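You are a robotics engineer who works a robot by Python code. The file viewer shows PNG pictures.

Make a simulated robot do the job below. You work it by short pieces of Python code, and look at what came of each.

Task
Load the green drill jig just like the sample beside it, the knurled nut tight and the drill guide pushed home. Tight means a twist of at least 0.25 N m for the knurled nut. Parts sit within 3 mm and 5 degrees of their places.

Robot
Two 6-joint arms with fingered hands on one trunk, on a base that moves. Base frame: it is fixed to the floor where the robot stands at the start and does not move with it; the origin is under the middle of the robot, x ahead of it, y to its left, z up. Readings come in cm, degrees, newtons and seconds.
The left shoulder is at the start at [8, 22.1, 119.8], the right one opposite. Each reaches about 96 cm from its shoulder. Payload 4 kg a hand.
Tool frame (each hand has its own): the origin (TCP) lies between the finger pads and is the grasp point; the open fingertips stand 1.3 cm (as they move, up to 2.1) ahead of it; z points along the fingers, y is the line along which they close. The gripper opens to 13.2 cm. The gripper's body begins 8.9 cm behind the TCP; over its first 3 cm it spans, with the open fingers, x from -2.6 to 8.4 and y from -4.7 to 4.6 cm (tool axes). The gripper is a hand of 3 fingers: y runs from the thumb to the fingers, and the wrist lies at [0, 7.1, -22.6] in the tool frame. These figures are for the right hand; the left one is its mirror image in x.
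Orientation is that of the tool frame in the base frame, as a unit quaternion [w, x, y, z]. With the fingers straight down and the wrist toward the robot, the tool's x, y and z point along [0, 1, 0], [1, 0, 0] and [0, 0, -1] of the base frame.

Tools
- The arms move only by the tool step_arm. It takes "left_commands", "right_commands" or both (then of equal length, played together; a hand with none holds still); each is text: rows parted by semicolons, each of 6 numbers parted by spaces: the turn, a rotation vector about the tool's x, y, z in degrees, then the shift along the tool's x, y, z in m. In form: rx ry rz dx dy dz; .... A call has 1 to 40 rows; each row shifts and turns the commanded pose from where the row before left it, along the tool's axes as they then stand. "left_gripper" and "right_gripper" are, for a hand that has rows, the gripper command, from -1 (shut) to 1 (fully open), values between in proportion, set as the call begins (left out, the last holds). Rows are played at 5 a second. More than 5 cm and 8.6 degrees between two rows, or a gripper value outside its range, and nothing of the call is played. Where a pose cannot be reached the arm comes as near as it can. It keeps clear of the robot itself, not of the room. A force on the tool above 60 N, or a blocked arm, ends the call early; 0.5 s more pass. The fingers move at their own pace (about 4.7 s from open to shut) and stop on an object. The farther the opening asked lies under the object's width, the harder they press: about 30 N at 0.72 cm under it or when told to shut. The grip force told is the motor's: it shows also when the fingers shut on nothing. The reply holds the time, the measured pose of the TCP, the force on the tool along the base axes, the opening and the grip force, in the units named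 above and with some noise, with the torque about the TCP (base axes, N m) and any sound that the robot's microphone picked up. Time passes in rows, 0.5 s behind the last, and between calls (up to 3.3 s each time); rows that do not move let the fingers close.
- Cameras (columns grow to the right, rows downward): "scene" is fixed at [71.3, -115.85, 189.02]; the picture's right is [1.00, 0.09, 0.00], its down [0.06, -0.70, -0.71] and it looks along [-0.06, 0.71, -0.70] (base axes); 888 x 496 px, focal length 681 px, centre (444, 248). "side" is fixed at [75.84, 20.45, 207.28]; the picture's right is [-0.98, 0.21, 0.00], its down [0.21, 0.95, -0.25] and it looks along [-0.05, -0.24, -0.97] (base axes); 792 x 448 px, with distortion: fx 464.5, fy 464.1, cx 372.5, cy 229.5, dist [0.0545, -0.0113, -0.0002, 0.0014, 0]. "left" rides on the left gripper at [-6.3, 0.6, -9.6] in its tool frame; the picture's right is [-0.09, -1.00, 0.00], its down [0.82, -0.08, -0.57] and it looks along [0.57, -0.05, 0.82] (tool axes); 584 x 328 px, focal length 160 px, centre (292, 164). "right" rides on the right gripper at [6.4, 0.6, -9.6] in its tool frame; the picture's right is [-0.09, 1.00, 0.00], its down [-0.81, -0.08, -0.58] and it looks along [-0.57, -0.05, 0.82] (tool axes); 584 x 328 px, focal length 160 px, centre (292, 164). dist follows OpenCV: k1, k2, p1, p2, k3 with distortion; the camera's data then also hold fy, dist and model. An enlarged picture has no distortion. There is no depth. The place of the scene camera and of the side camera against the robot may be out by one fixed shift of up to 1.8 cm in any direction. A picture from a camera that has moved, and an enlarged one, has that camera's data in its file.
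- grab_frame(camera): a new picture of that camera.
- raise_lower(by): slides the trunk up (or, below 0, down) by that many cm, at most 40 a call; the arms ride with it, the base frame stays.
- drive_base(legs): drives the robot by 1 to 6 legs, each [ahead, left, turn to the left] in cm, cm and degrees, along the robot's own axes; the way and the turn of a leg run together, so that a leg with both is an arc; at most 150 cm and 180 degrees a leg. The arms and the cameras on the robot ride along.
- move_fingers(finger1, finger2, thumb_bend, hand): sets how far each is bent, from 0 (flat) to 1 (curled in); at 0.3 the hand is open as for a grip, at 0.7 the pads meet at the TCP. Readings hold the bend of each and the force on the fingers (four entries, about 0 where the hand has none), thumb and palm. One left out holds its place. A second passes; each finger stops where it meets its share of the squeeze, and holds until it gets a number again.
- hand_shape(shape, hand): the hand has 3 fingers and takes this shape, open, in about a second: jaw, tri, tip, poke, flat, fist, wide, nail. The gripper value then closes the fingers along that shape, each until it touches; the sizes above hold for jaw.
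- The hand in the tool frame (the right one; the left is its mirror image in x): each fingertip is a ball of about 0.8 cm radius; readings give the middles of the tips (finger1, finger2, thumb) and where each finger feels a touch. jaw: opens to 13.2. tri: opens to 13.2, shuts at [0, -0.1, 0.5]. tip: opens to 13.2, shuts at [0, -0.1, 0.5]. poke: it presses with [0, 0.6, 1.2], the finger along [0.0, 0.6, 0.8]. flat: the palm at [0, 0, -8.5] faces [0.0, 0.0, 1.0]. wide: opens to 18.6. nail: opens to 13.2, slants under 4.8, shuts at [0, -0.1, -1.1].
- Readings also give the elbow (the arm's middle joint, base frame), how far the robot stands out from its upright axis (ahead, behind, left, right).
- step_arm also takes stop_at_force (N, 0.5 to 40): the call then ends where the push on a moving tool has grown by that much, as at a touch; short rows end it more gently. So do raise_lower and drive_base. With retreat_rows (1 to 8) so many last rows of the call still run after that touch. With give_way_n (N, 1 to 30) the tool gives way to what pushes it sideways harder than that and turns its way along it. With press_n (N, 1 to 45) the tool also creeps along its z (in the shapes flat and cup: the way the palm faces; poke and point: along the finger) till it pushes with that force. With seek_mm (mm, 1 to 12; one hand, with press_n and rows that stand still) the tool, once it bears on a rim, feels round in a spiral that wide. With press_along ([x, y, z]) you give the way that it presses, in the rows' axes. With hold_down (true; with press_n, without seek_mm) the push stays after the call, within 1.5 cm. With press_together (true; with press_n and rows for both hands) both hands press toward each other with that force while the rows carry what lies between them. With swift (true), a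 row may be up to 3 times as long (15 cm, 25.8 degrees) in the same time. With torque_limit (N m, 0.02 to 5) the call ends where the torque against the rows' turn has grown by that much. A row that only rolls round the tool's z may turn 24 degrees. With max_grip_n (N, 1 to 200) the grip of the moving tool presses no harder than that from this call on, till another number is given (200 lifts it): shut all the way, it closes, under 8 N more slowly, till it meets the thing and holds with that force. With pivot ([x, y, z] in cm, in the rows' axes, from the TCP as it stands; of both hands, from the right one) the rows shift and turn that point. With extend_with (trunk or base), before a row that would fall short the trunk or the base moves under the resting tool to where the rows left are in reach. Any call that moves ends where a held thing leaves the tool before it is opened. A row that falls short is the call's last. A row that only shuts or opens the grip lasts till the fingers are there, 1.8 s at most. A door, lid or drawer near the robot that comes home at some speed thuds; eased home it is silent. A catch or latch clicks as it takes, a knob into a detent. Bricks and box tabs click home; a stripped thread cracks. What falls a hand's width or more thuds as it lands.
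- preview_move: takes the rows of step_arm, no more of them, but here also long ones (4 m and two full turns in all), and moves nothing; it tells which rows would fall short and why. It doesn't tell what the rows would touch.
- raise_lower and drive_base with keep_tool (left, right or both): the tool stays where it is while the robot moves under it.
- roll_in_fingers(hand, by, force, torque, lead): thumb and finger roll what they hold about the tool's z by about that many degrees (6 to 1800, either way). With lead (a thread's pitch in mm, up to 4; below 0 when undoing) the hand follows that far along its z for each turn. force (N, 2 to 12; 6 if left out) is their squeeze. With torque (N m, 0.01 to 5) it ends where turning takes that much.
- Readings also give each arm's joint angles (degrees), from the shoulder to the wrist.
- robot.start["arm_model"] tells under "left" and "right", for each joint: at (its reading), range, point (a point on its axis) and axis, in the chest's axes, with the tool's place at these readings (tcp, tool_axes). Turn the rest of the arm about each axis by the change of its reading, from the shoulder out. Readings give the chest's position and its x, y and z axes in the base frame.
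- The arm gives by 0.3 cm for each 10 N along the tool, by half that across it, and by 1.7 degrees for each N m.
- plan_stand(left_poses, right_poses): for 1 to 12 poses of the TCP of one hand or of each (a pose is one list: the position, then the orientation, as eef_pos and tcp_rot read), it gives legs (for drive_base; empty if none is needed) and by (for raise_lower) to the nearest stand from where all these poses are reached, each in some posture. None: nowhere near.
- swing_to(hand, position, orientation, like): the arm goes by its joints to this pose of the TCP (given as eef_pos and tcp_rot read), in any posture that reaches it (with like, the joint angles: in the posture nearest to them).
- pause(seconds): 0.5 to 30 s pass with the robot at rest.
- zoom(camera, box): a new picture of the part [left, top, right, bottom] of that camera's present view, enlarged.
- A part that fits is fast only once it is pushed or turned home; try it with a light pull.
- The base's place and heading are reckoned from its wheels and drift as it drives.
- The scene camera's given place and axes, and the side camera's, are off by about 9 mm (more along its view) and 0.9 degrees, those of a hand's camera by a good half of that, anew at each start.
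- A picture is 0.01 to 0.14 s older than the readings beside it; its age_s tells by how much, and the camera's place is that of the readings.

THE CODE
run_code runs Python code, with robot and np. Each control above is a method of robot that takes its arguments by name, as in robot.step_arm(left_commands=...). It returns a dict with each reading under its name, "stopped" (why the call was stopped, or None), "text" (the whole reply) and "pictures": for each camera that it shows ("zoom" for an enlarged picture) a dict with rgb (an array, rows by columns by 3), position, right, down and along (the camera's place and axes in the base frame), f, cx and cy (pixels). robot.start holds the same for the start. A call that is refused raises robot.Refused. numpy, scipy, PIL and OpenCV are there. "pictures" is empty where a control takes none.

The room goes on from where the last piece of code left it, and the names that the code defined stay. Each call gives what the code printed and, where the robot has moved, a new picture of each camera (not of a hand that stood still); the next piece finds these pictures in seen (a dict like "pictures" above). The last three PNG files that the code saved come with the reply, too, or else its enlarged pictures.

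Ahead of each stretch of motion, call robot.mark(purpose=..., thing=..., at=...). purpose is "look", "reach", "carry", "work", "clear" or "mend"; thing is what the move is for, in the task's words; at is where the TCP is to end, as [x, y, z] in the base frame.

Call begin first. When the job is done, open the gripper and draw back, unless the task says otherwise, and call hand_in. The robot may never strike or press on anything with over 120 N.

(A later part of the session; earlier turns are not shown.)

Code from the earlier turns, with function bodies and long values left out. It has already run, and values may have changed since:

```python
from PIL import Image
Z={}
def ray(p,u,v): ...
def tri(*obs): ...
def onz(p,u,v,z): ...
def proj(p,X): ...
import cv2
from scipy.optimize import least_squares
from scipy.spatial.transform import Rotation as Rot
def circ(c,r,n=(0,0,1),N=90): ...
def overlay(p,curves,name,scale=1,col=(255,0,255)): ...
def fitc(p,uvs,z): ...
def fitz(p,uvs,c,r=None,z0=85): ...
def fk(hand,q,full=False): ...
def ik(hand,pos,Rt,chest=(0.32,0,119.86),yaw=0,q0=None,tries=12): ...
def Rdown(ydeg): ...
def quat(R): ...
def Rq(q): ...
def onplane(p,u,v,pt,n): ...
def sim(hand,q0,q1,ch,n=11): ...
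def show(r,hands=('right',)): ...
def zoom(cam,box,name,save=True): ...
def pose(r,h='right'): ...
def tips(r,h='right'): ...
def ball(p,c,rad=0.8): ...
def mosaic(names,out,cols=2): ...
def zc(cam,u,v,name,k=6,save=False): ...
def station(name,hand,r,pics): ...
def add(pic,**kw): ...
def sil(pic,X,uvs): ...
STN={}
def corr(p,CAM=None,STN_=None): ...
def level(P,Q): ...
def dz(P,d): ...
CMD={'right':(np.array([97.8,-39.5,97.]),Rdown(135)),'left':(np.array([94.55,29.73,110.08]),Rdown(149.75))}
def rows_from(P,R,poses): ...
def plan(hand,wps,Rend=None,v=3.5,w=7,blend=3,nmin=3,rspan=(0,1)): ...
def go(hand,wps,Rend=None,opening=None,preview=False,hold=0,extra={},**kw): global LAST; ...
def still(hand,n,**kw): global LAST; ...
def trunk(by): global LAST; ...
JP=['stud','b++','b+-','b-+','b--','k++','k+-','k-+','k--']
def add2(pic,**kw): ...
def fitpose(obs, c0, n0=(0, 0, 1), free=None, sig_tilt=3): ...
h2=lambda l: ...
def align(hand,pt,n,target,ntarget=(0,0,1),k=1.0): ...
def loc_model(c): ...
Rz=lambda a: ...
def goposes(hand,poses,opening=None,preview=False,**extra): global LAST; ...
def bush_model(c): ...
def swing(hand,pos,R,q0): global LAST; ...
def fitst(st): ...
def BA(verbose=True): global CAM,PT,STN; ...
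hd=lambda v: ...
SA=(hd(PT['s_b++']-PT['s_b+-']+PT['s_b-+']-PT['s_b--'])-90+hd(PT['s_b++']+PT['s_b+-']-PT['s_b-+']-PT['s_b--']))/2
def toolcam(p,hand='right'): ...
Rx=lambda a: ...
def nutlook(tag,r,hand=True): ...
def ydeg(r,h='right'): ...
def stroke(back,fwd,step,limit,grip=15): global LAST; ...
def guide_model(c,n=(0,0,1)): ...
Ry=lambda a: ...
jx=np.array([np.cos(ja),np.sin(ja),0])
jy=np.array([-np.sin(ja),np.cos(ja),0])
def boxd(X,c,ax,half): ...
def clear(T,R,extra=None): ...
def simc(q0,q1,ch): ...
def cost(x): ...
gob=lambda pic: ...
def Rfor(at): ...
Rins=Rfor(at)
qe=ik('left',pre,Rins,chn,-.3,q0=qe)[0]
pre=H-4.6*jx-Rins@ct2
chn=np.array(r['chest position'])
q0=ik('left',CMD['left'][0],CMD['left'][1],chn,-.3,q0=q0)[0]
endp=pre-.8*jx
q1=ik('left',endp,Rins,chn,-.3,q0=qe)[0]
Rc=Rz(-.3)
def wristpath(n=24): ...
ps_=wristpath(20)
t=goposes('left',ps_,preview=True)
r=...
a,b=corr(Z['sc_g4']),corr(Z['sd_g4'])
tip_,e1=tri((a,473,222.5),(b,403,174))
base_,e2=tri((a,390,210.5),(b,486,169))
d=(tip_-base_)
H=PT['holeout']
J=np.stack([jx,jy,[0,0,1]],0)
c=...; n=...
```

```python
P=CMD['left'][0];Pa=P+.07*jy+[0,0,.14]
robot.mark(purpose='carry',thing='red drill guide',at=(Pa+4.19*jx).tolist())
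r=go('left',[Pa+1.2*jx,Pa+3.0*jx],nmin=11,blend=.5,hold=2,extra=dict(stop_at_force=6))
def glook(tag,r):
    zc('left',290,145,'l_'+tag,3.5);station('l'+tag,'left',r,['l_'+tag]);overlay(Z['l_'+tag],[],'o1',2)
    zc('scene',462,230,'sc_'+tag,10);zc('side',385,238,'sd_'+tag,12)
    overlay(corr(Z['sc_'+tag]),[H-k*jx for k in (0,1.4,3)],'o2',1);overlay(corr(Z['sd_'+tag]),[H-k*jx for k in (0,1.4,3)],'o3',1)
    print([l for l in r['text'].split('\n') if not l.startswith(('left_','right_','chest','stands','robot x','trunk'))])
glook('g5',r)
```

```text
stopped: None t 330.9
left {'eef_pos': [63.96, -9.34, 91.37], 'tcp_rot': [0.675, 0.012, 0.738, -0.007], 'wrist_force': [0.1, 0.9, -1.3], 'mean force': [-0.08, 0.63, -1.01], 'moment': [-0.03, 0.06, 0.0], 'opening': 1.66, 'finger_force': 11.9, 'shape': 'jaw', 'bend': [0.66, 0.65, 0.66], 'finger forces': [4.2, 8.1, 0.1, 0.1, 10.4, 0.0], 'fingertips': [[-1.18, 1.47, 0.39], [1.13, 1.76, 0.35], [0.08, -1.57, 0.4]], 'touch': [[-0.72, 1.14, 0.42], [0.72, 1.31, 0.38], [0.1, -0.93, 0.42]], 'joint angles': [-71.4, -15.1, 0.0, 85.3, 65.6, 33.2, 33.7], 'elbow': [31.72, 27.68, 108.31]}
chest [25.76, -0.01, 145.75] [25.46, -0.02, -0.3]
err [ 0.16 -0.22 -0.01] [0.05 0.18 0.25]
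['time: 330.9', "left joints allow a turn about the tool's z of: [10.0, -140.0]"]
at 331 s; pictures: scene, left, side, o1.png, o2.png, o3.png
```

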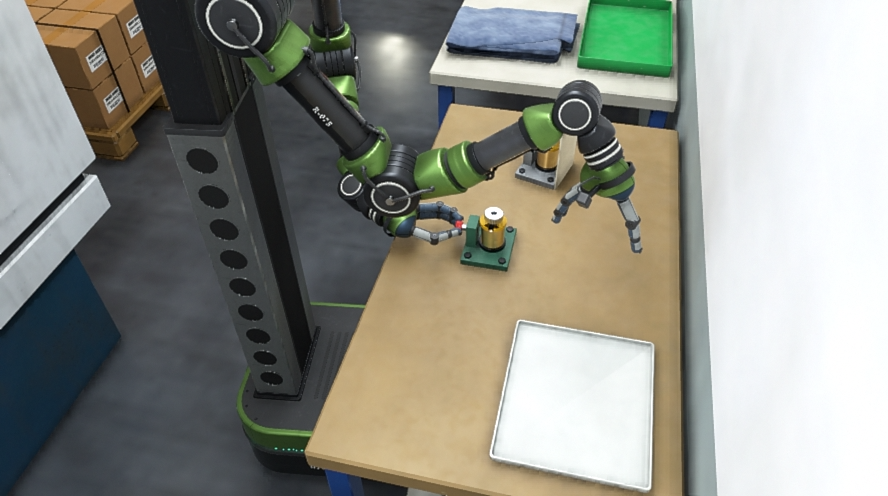

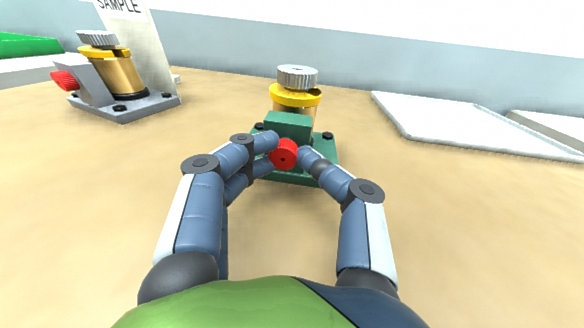

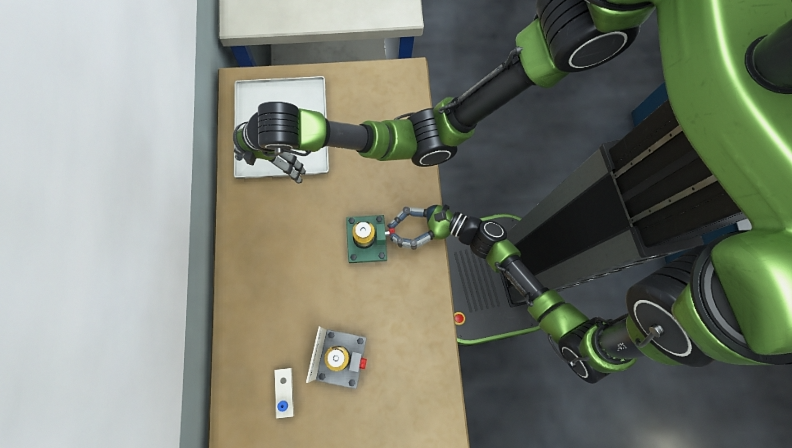

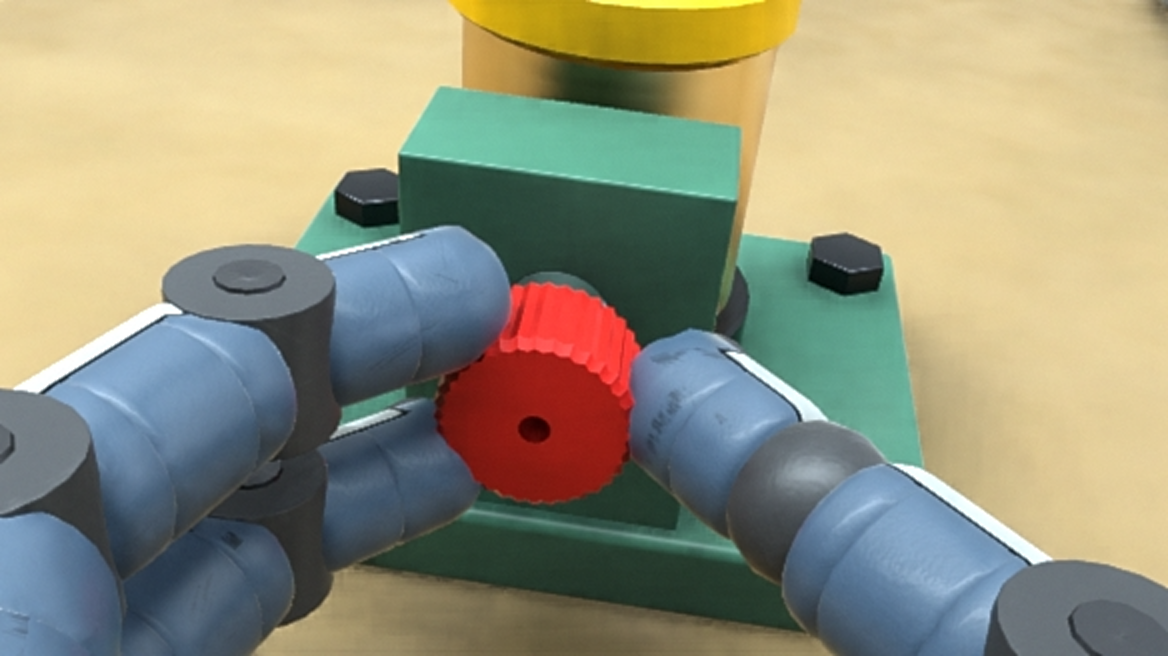

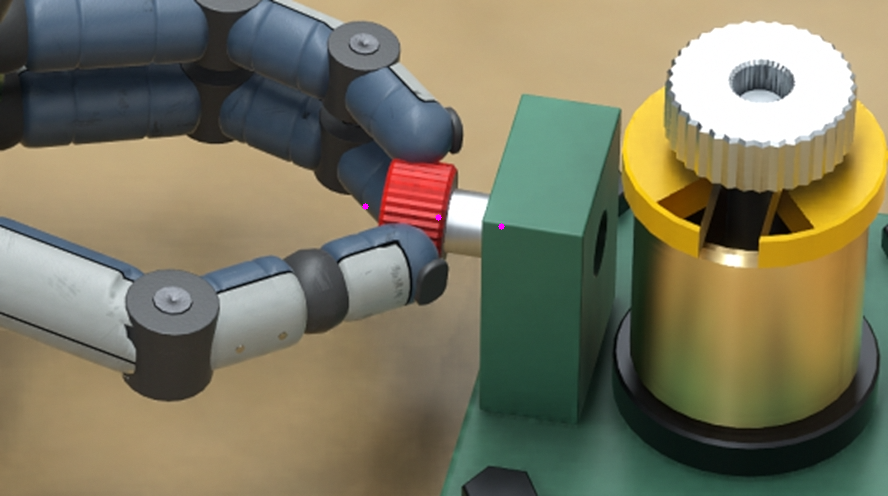

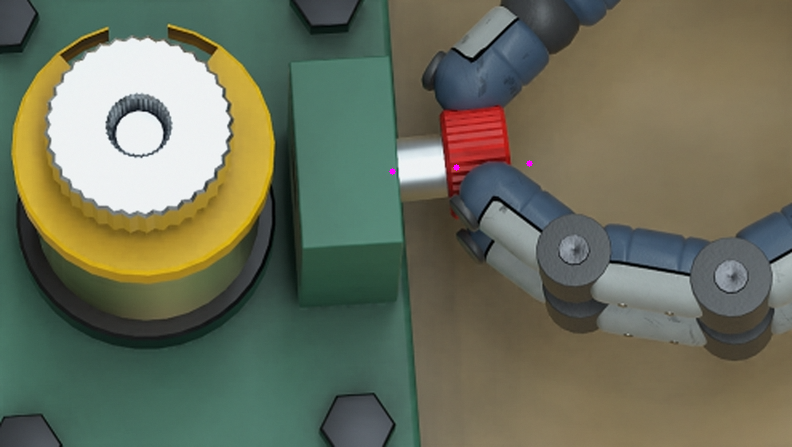

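```python
P=CMD['left'][0]
robot.mark(purpose='work',thing='red drill guide',at=(P+.75*jx).tolist())
r=go('left',[P+.75*jx],nmin=5,hold=2,extra=dict(stop_at_force=8));glook('g6',r)
```

```text
stopped: None t 332.5
left {'eef_pos': [64.56, -9.24, 91.5], 'tcp_rot': [0.675, 0.012, 0.738, -0.007], 'wrist_force': [-1.6, -0.1, -3.5], 'mean force': [-1.46, 0.47, -2.53], 'moment': [-0.02, 0.04, -0.01], 'opening': 1.67, 'finger_force': 11.6, 'shape': 'jaw', 'bend': [0.66, 0.65, 0.66], 'finger forces': [3.9, 8.5, 0.0, 0.1, 10.6, 0.1], 'fingertips': [[-1.18, 1.47, 0.39], [1.13, 1.76, 0.35], [0.08, -1.57, 0.4]], 'touch': [[-0.68, 1.04, 0.45], [0.83, 1.27, 0.37], [0.15, -0.94, 0.46]], 'joint angles': [-69.9, -14.7, 0.0, 85.0, 64.3, 31.8, 34.7], 'elbow': [31.55, 27.6, 108.58]}
chest [25.76, -0.03, 145.74] [25.46, -0.02, -0.3]
err [ 0.02 -0.01  0.12] [0.05 0.18 0.25]
['time: 332.5', "left joints allow a turn about the tool's z of: [10.0, -140.0]"]
at 333 s; pictures: scene, left, side, o1.png, o2.png, o3.png
```

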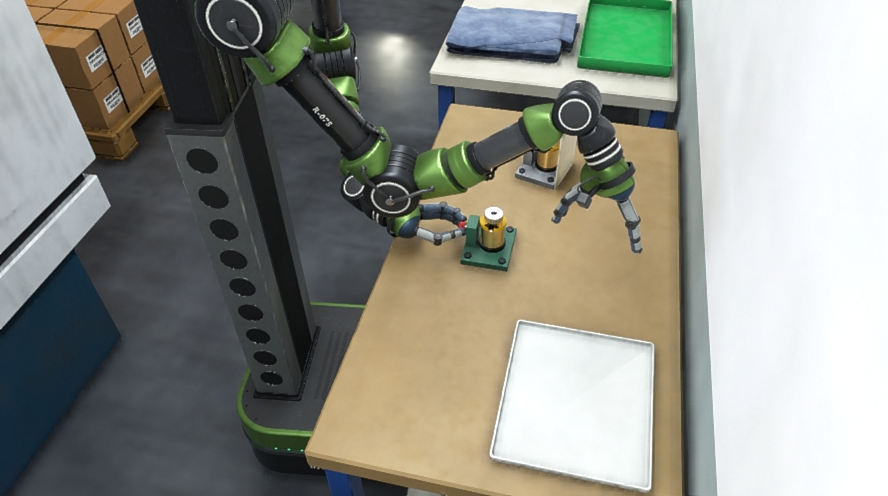

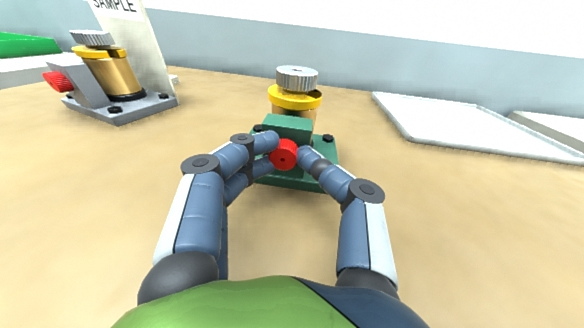

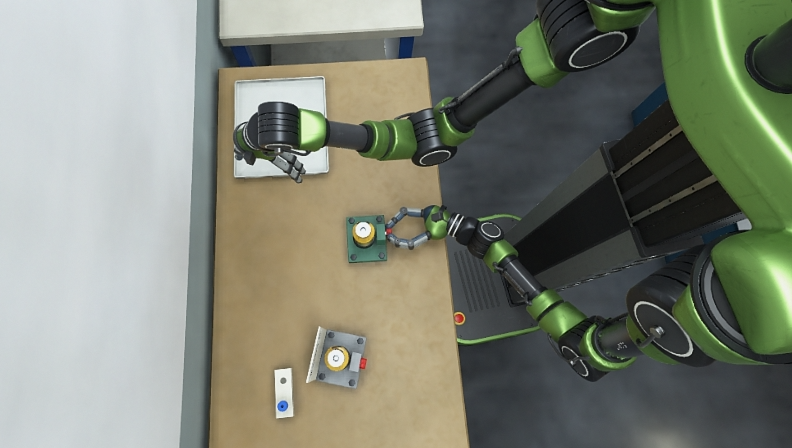

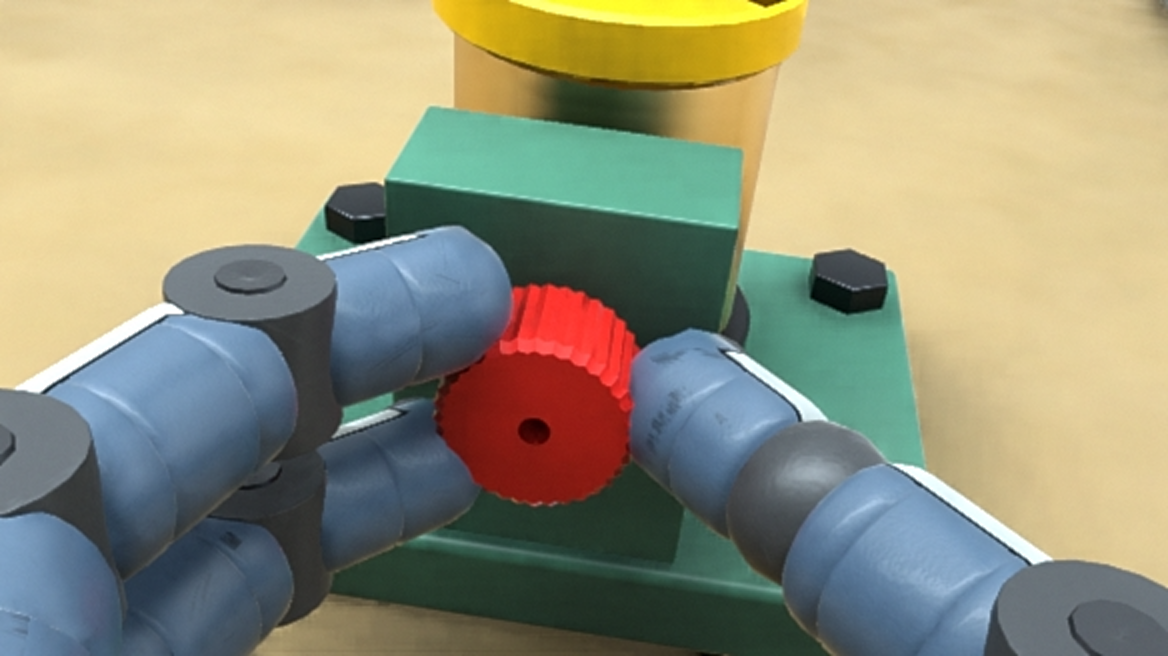

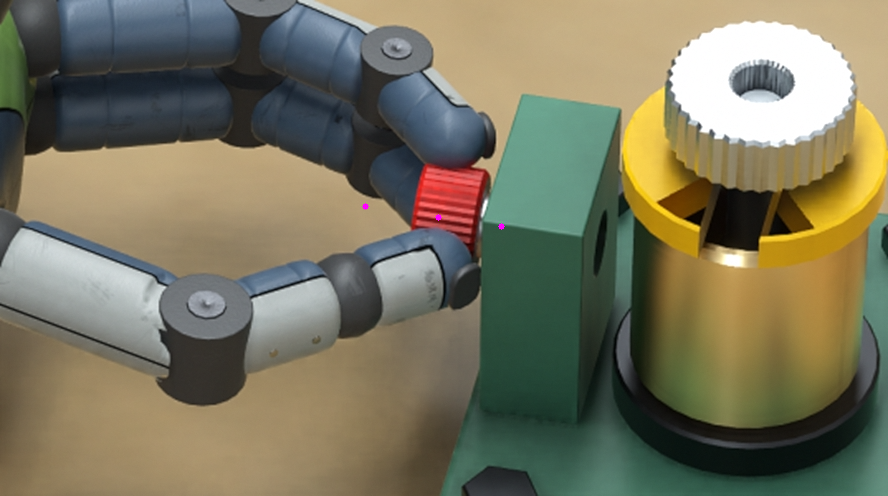

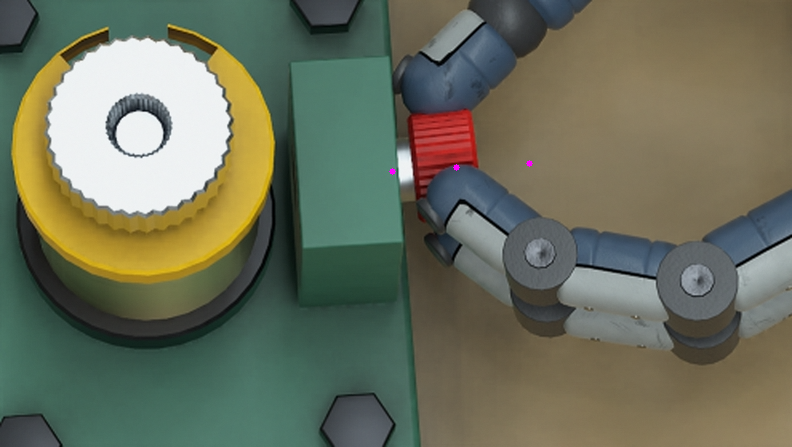

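```python
Rpush=Rz(-5)@Rins;nl=np.array([0,-.1,1.45])
Pp=H-(1.85+.45)*jx-Rpush@nl-[.08,-.07,.03];print(Pp,CMD['left'][0])
robot.mark(purpose='work',thing='red drill guide',at=(Pp+.9*jx).tolist())
r=goposes('left',[CMD['left']]+plan('left',[Pp],Rpush,nmin=4),opening=3.2)
r=still('left',2,left_gripper=-1,max_grip_n=12);glook('g7',r)
```

```text
[62.54 -8.45 91.19] [64.54 -9.23 91.38]
stopped: None t 334.8
left {'eef_pos': [62.65, -8.49, 91.27], 'tcp_rot': [0.673, 0.045, 0.737, -0.037], 'wrist_force': [-0.5, 0.4, -0.4], 'moment': [0.0, -0.02, 0.02], 'opening': 3.17, 'finger_force': 0.1, 'shape': 'jaw', 'bend': [0.61, 0.6, 0.6], 'finger forces': [0.0, 0.2, 0.1, 0.0, 0.0, 0.1], 'fingertips': [[-1.24, 2.36, 0.45], [1.19, 2.34, 0.48], [0.02, -2.5, 0.37]], 'joint angles': [-70.4, -18.7, 0.0, 87.8, 57.7, 28.7, 40.6], 'elbow': [30.98, 29.96, 108.89]}
chest [25.75, -0.0, 145.75] [25.46, -0.02, -0.3]
err [ 0.11 -0.04  0.08] [0.09 0.28 0.14]
stopped: None t 336.8
left {'eef_pos': [62.66, -8.49, 91.27], 'tcp_rot': [0.673, 0.044, 0.737, -0.036], 'wrist_force': [0.3, 0.5, 0.0], 'mean force': [-0.06, -0.06, 0.12], 'moment': [0.03, -0.01, -0.01], 'opening': 0.01, 'finger_force': 2.4, 'shape': 'jaw', 'bend': [0.72, 0.72, 0.71], 'finger forces': [0.0, 0.0, 0.1, 0.0, 0.1, 0.0], 'fingertips': [[-1.2, 0.24, 0.58], [1.17, 0.22, 0.41], [0.02, -0.5, 0.31]], 'joint angles': [-70.4, -18.7, 0.0, 87.8, 57.7, 28.8, 40.6], 'elbow': [30.98, 29.96, 108.89]}
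chest [25.76, -0.01, 145.75] [25.46, -0.02, -0.3]
['time: 336.8', "left joints allow a turn about the tool's z of: [0.0, -140.0]"]
at 337 s; pictures: scene, left, side, o1.png, o2.png, o3.png
```

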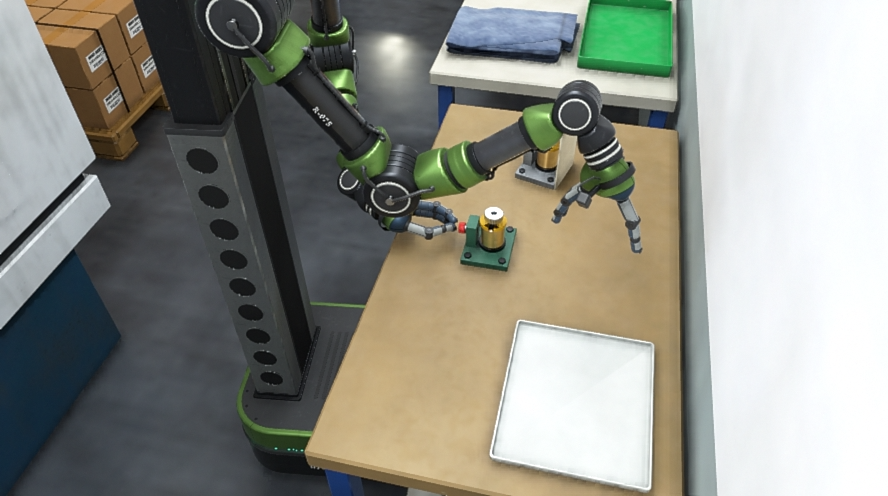

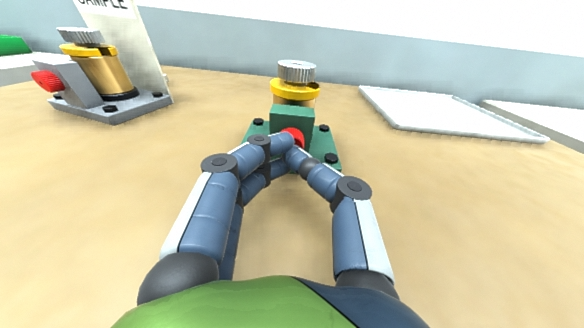

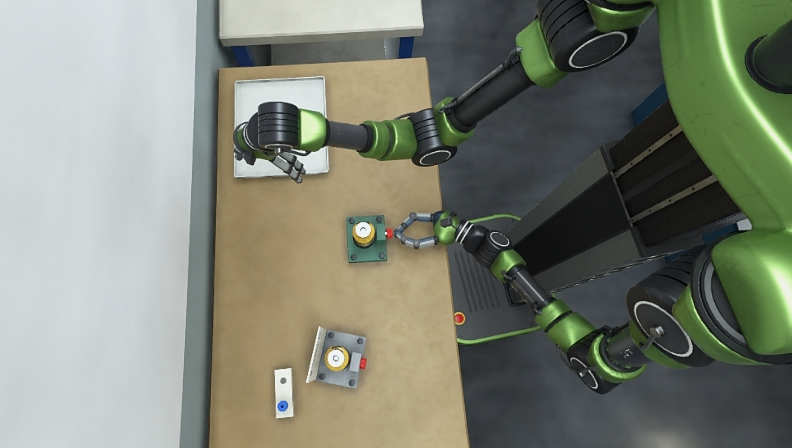

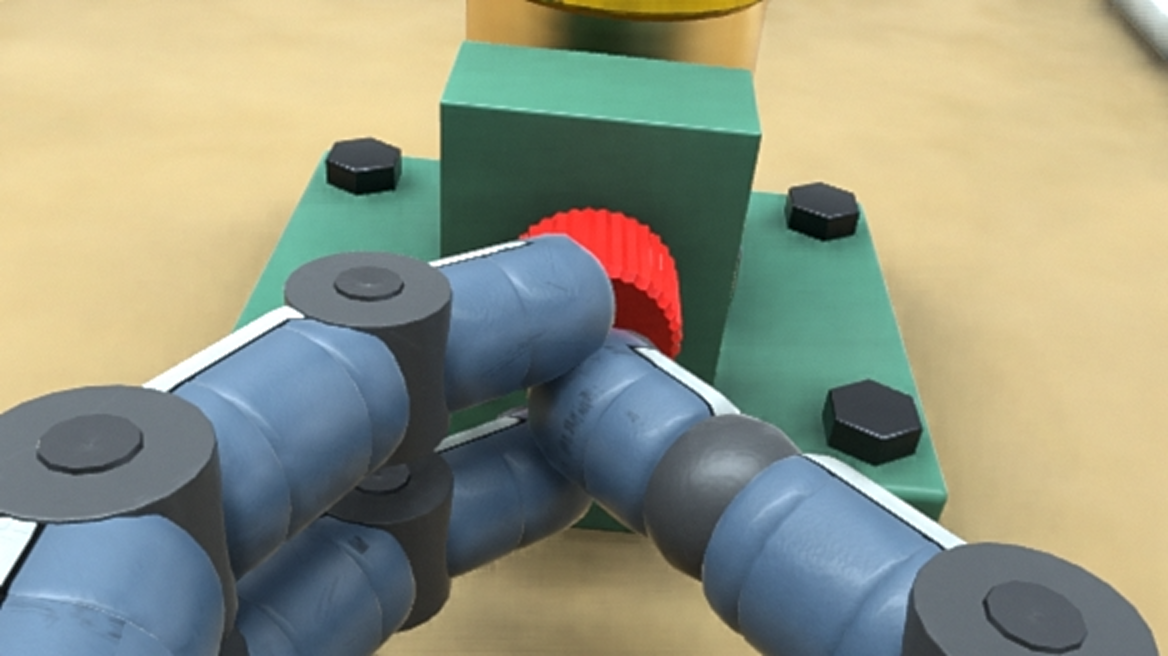

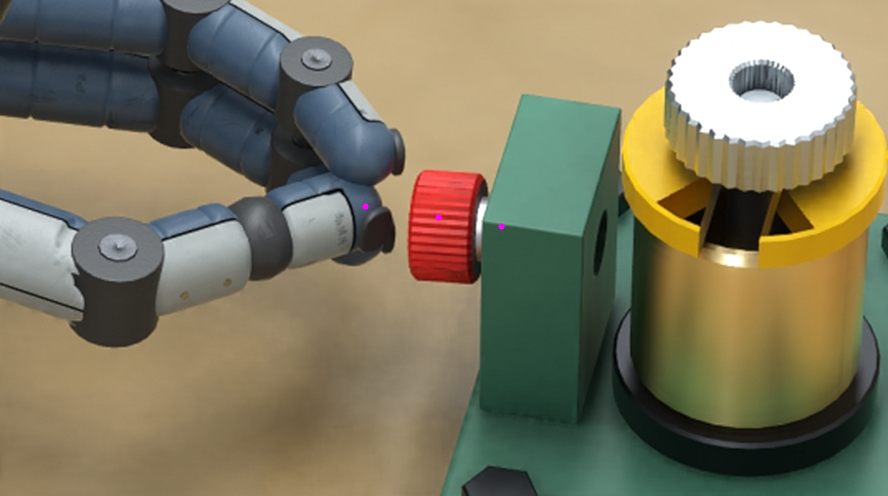

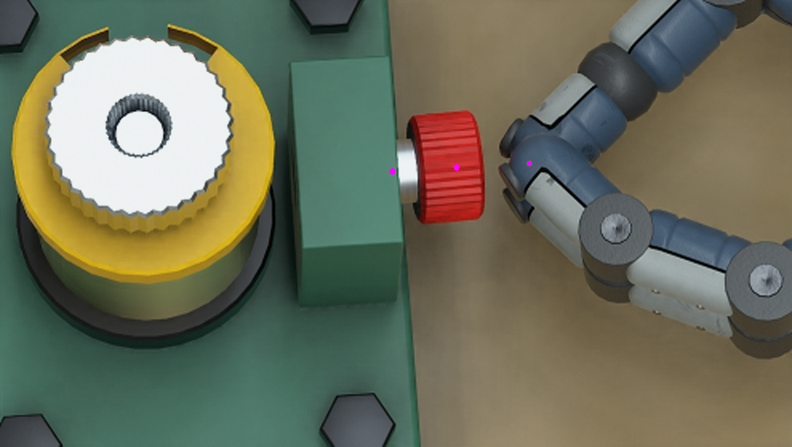

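```python
P=CMD['left'][0]
r=go('left',[P+.3*jx+[0,0,-.08],P+1.9*jx+[0,0,-.08]],nmin=14,blend=.1,hold=2,extra=dict(stop_at_force=20));glook('g8',r)
```

```text
stopped: stopped in row 15 (left hand): the force on the tool changed by as much as was asked; the commanded pose now lies on the row's line, as far along as the tool got t 340.4
left {'eef_pos': [63.76, -8.6, 91.09], 'tcp_rot': [0.676, 0.046, 0.735, -0.036], 'wrist_force': [-5.8, 1.9, 1.4], 'moment': [0.0, -0.11, 0.0], 'opening': 0.01, 'finger_force': 11.5, 'shape': 'jaw', 'bend': [0.73, 0.72, 0.72], 'finger forces': [0.1, 0.0, 0.1, 0.0, 0.1, 0.0], 'fingertips': [[-1.2, 0.17, 0.35], [1.18, 0.2, 0.57], [0.05, -0.31, 0.13]], 'joint angles': [-68.0, -17.9, 0.0, 86.6, 53.2, 27.1, 44.2], 'elbow': [30.67, 29.66, 109.15]}
chest [25.7, 0.01, 145.75] [25.49, -0.02, -0.3]
err [-0.66  0.13 -0.02] [ 0.23 -0.14  0.13]
['time: 340.4', "left joints allow a turn about the tool's z of: [0.0, -140.0]", "stopped in row 15 (left hand): the force on the tool changed by as much as was asked; the commanded pose now lies on the row's line, as far along as the tool got"]
at 340 s; pictures: scene, left, side, o1.png, o2.png, o3.png
```

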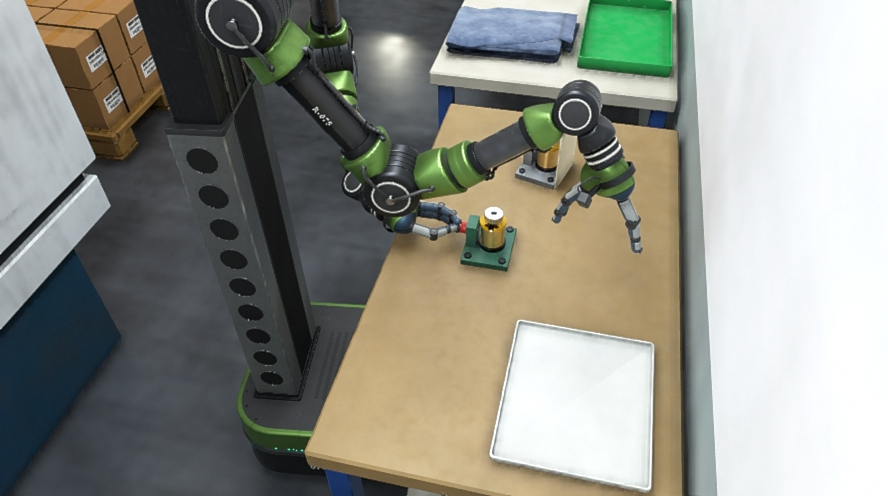

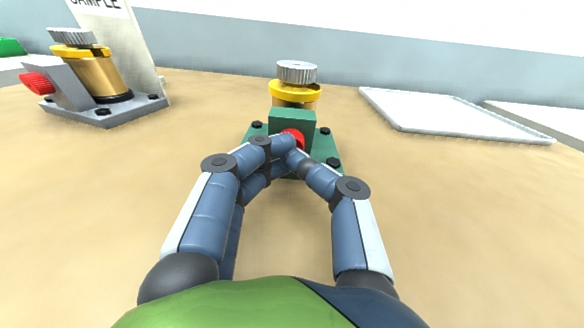

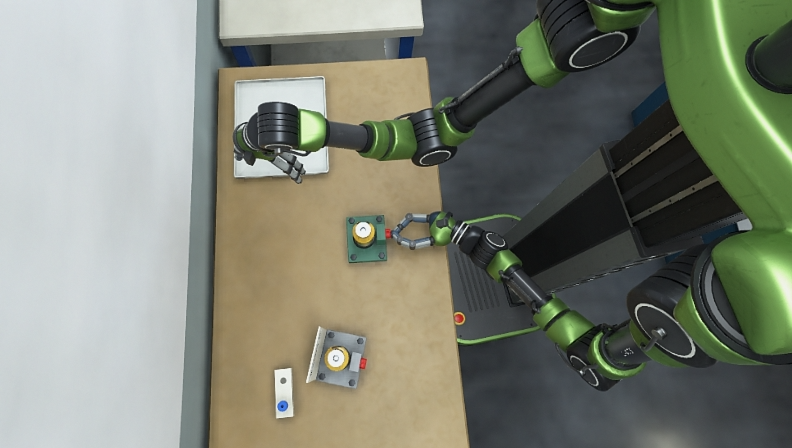

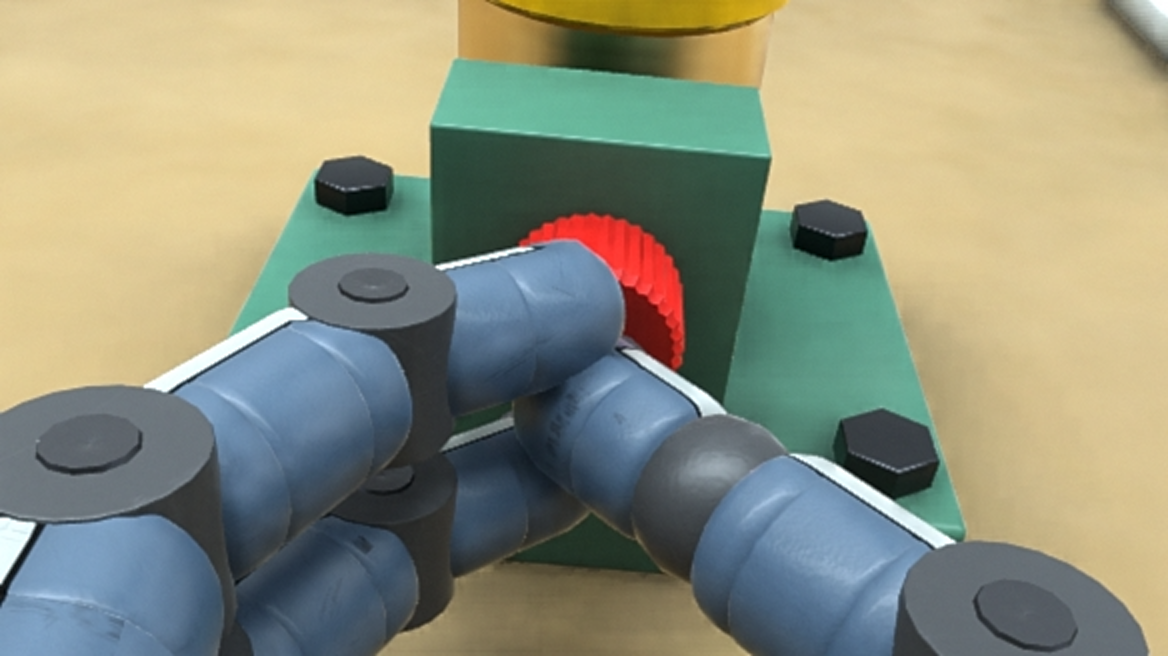

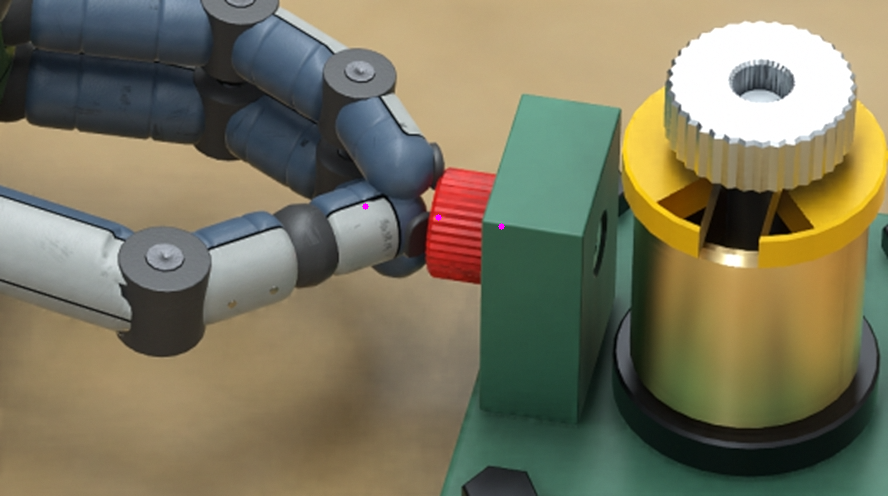

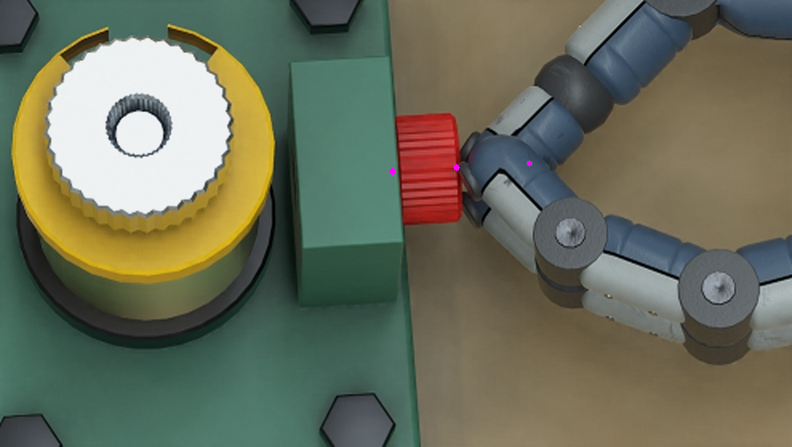

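```python
sa=np.radians(SA);sx=np.array([np.cos(sa),np.sin(sa),0])
Hs=(PT['s_k--']+PT['s_k-+'])/2;Hs[2]=H[2];Hg=(PT['k--']+PT['k-+'])/2;Hg[2]=H[2];print(Hs,Hg)
def gm(H_,x_): return [circ(H_-1.4*x_,1.12,x_,30),circ(H_,1.15,x_,30),circ(H_+2.1*x_,.58,x_,20)]
def ov(p,curves):
    overlay(p,curves,'tmp',1,(0,255,255));return np.array(Image.open('tmp.png'))
zc('side',385,235,'sd_g9',24);zc('side',360,363,'sd_s9',24);zc('scene',470,229,'sc_g9',24)
a=ov(corr(Z['sd_g9']),gm(Hg,jx)[:2]);b=ov(corr(Z['sd_s9']),gm(Hs,sx)[:2])
import os;os.remove('tmp.png')
Image.fromarray(np.hstack([a[:,100:700],b[:,100:700]])).save('o1.png')
overlay(corr(Z['sc_g9']),gm(Hg,jx),'o2',1,(0,255,255))
overlay(corr(Z['sc_sample2']),gm(Hs,sx),'o3',3,(0,255,255));Image.open('o3.png').crop((700,300,1400,800)).save('o3.png')
```

```text
[79.07 20.74 91.09] [66.33 -9.14 91.09]
at 340 s; pictures: o1.png, o2.png, o3.png
```

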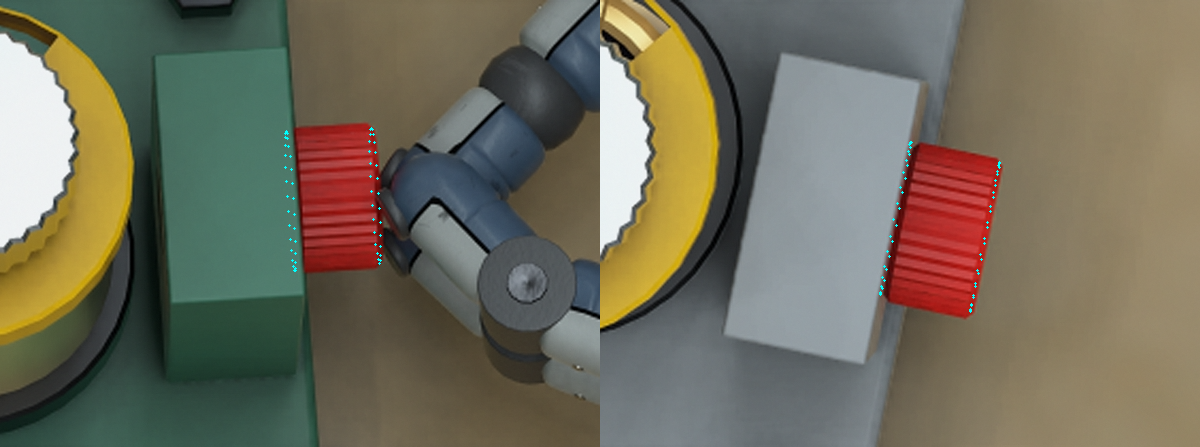

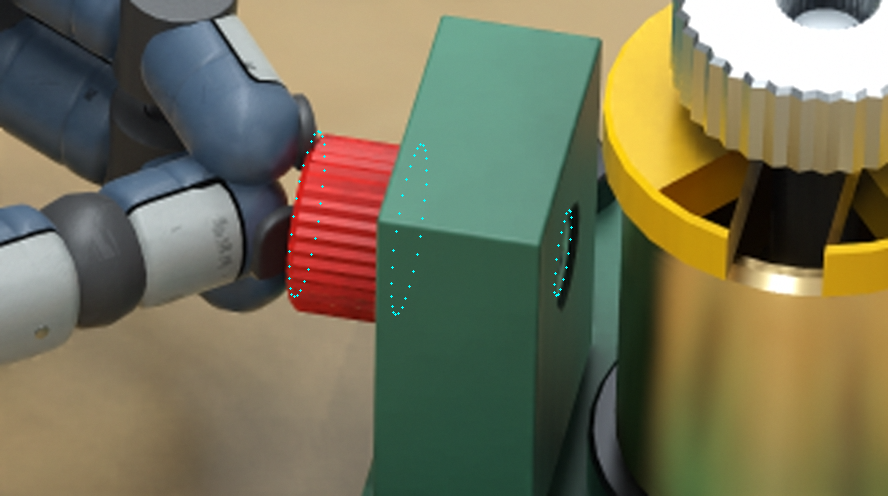

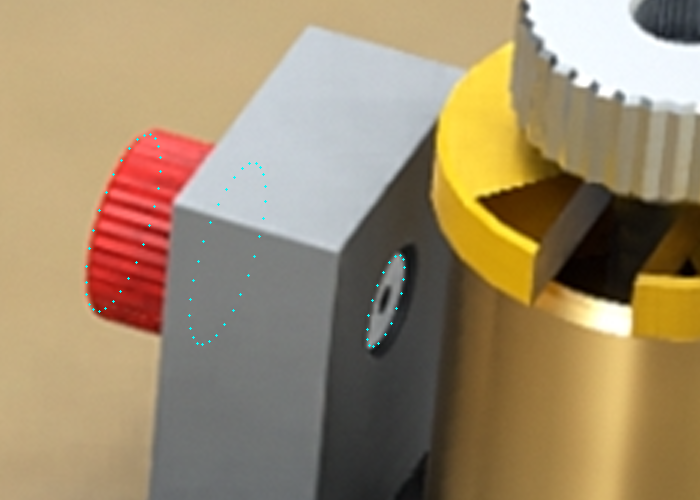

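```python
P=CMD['left'][0];e=dz(P,4.5)-6.5*jx
ps_=plan('left',[P-2.5*jx,e],nmin=7,blend=1.2)
t=goposes('left',ps_,preview=True)
if 'every row' in t:
    robot.mark(purpose='clear',thing='red drill guide',at=e.tolist())
    r=goposes('left',ps_[:2])
    r=goposes('left',ps_[2:],opening=13.2)
zc('side',372,236,'sd_f',11);zc('scene',485,232,'sc_f',8)
overlay(corr(Z['sd_f']),gm(Hg,jx)[:1],'o1',1,(0,255,255));overlay(corr(Z['sc_f']),gm(Hg,jx)[:1],'o2',1,(0,255,255))
zc('left',292,130,'l_f',3);overlay(Z['l_f'],[],'o3',2)
```

```text
7 rows: every row is in reach
stopped: None t 341.4
left {'eef_pos': [62.09, -8.38, 91.09], 'tcp_rot': [0.675, 0.047, 0.736, -0.037], 'wrist_force': [-0.2, -0.6, 0.8], 'moment': [0.02, -0.01, 0.02], 'opening': 0.01, 'finger_force': 2.6, 'shape': 'jaw', 'bend': [0.72, 0.72, 0.72], 'finger forces': [0.0, 0.1, 0.0, 0.0, 0.1, 0.0], 'fingertips': [[-1.21, 0.19, 0.38], [1.28, 0.22, 0.37], [0.05, -0.31, 0.13]], 'joint angles': [-71.8, -19.0, 0.0, 87.6, 58.3, 30.0, 40.1], 'elbow': [31.07, 30.44, 109.11]}
chest [25.74, -0.01, 145.75] [25.46, -0.02, -0.3]
err [ 0.19 -0.06 -0.06] [ 0.    0.16 -0.16]
stopped: None t 343.0
left {'eef_pos': [57.44, -7.56, 95.46], 'tcp_rot': [0.675, 0.047, 0.736, -0.036], 'wrist_force': [-0.1, -0.5, -0.8], 'moment': [-0.01, 0.0, -0.01], 'opening': 13.15, 'finger_force': 0.0, 'shape': 'jaw', 'bend': [0.3, 0.3, 0.3], 'finger forces': [0.0, 0.1, 0.0, 0.1, 0.0, 0.2], 'fingertips': [[-1.24, 7.38, 0.62], [1.17, 7.43, 0.48], [-0.03, -7.49, 0.39]], 'joint angles': [-83.7, -24.2, 0.0, 99.2, 77.2, 38.2, 21.9], 'elbow': [32.38, 34.09, 110.08]}
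chest [25.75, 0.01, 145.75] [25.46, -0.02, -0.3]
err [ 0.11  0.08 -0.13] [ 0.09  0.16 -0.08]
at 343 s; pictures: scene, left, side, o1.png, o2.png, o3.png
```

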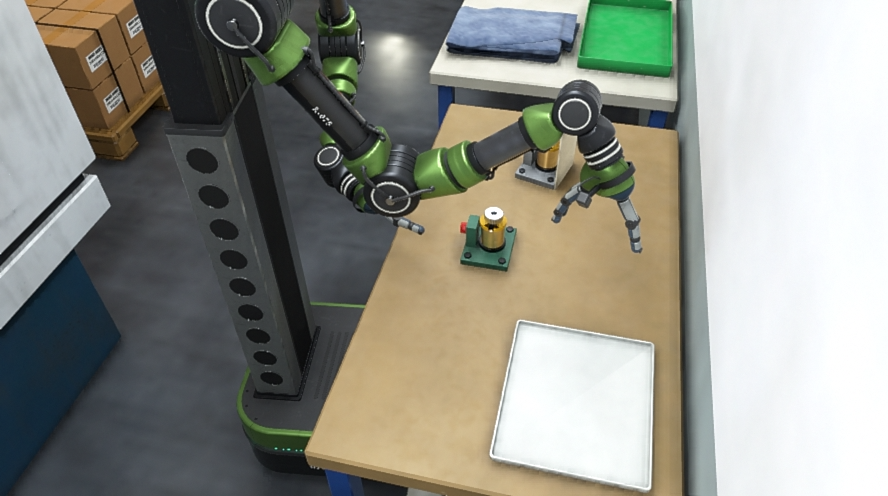

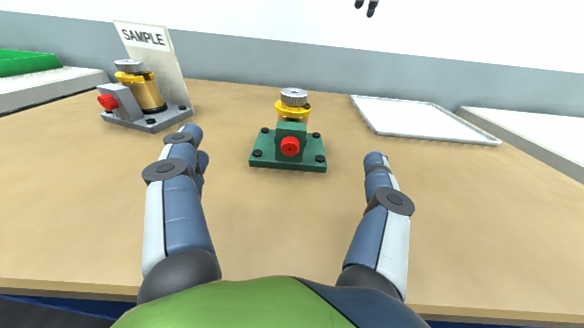

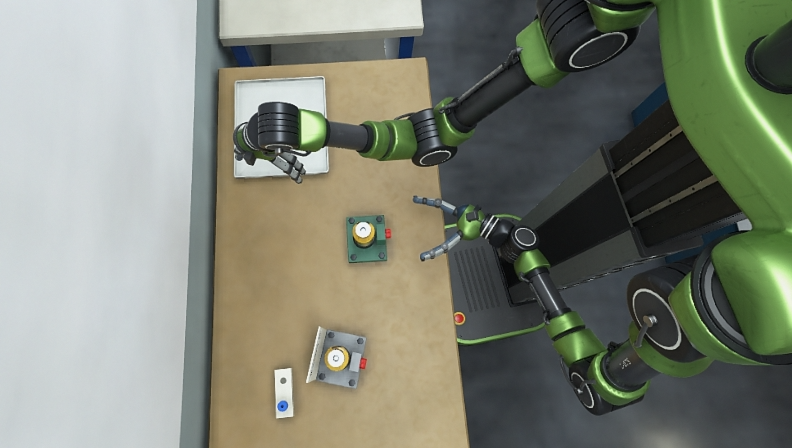

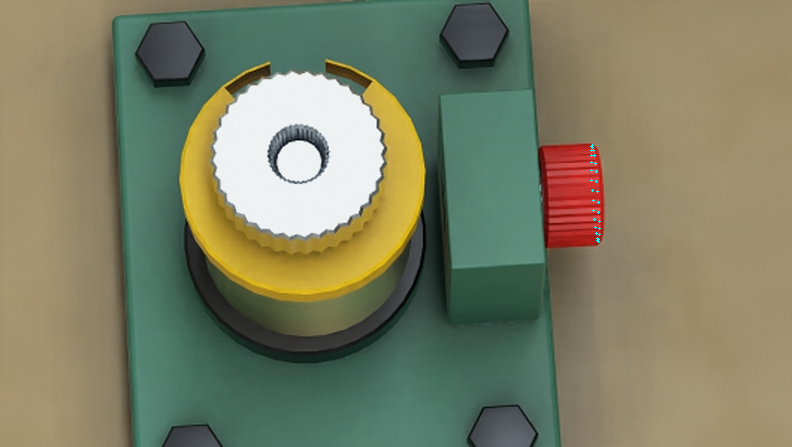

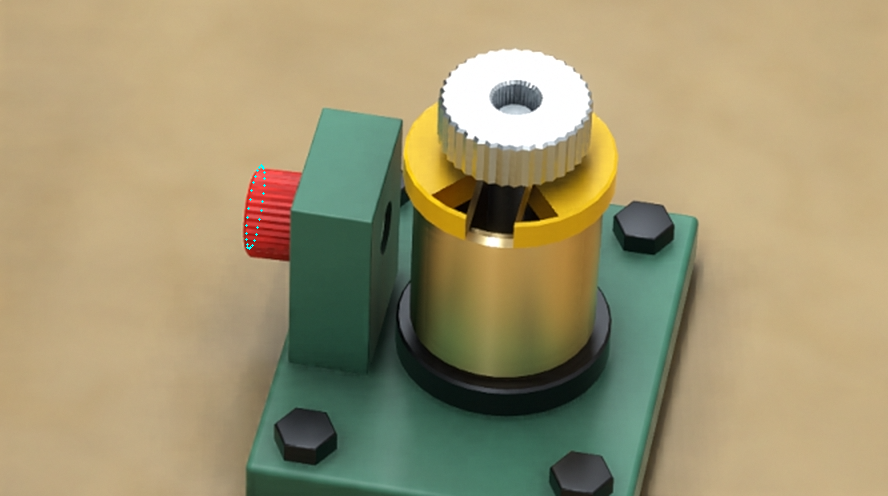

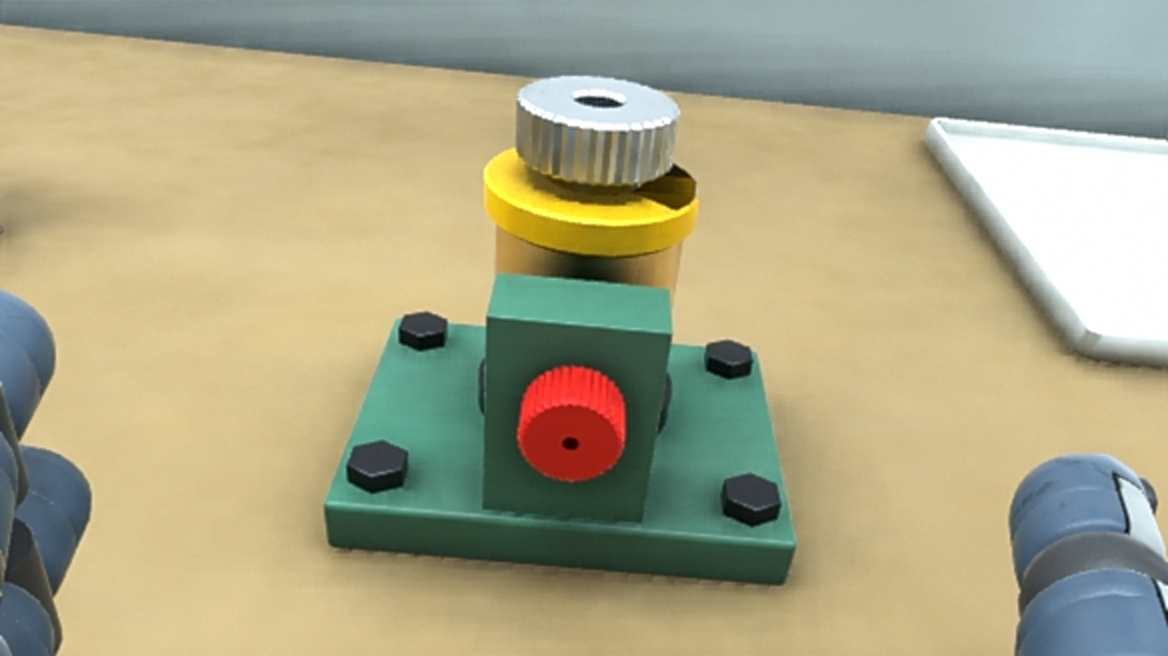

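```python
zc('side',385,235,'sd_g10',24);zc('scene',470,229,'sc_g10',24);zc('left',290,146,'l_g10',8)
r=robot.pause(seconds=4);LAST=r
zc('side',385,235,'sd_g11',24);zc('scene',470,229,'sc_g11',24);zc('left',290,146,'l_g11',8)
def red(p):
    im=p['rgb'].astype(float);m=(im[...,0]>1.7*im[...,1])&(im[...,0]>1.7*im[...,2])&(im[...,0]>70)
    n,l,st,ce=cv2.connectedComponentsWithStats(cv2.morphologyEx(m.astype(np.uint8),cv2.MORPH_CLOSE,np.ones((7,7),np.uint8)));i=1+np.argmax(st[1:,4]);return st[i],ce[i]
for k in('sd_g9','sd_g10','sd_g11','sc_g9','sc_g10','sc_g11','l_g10','l_g11'): print(k,red(Z[k]))
A_=[ov(corr(Z[k]),gm(Hg,jx)[:2])[:,230:530] for k in('sd_g9','sd_g10','sd_g11')];B_=[ov(corr(Z[k]),gm(Hg,jx))[:,240:620] for k in('sc_g9','sc_g10','sc_g11')];os.remove('tmp.png')
Image.fromarray(np.hstack(A_)).save('o1.png');Image.fromarray(np.hstack(B_)).save('o2.png');overlay(Z['l_g11'],[],'o3',2)
```

```text
sd_g9 (array([  394,   123,    95,   150, 11914], dtype=int32), array([439.68, 197.17]))
sd_g10 (array([  396,   124,    93,   150, 12310], dtype=int32), array([443.57, 198.2 ]))
sd_g11 (array([  396,   124,    93,   150, 12299], dtype=int32), array([443.6 , 198.17]))
sc_g9 (array([  285,   134,   114,   188, 15655], dtype=int32), array([337.25, 226.77]))
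sc_g10 (array([  282,   136,   117,   186, 16546], dtype=int32), array([334.7 , 227.13]))
sc_g11 (array([  282,   136,   117,   186, 16552], dtype=int32), array([334.67, 227.12]))
l_g10 (array([  218,    85,   146,   157, 18443], dtype=int32), array([291.82, 163.47]))
l_g11 (array([  217,    87,   146,   157, 18465], dtype=int32), array([290.61, 164.92]))
at 347 s; pictures: scene, side, o1.png, o2.png, o3.png
```

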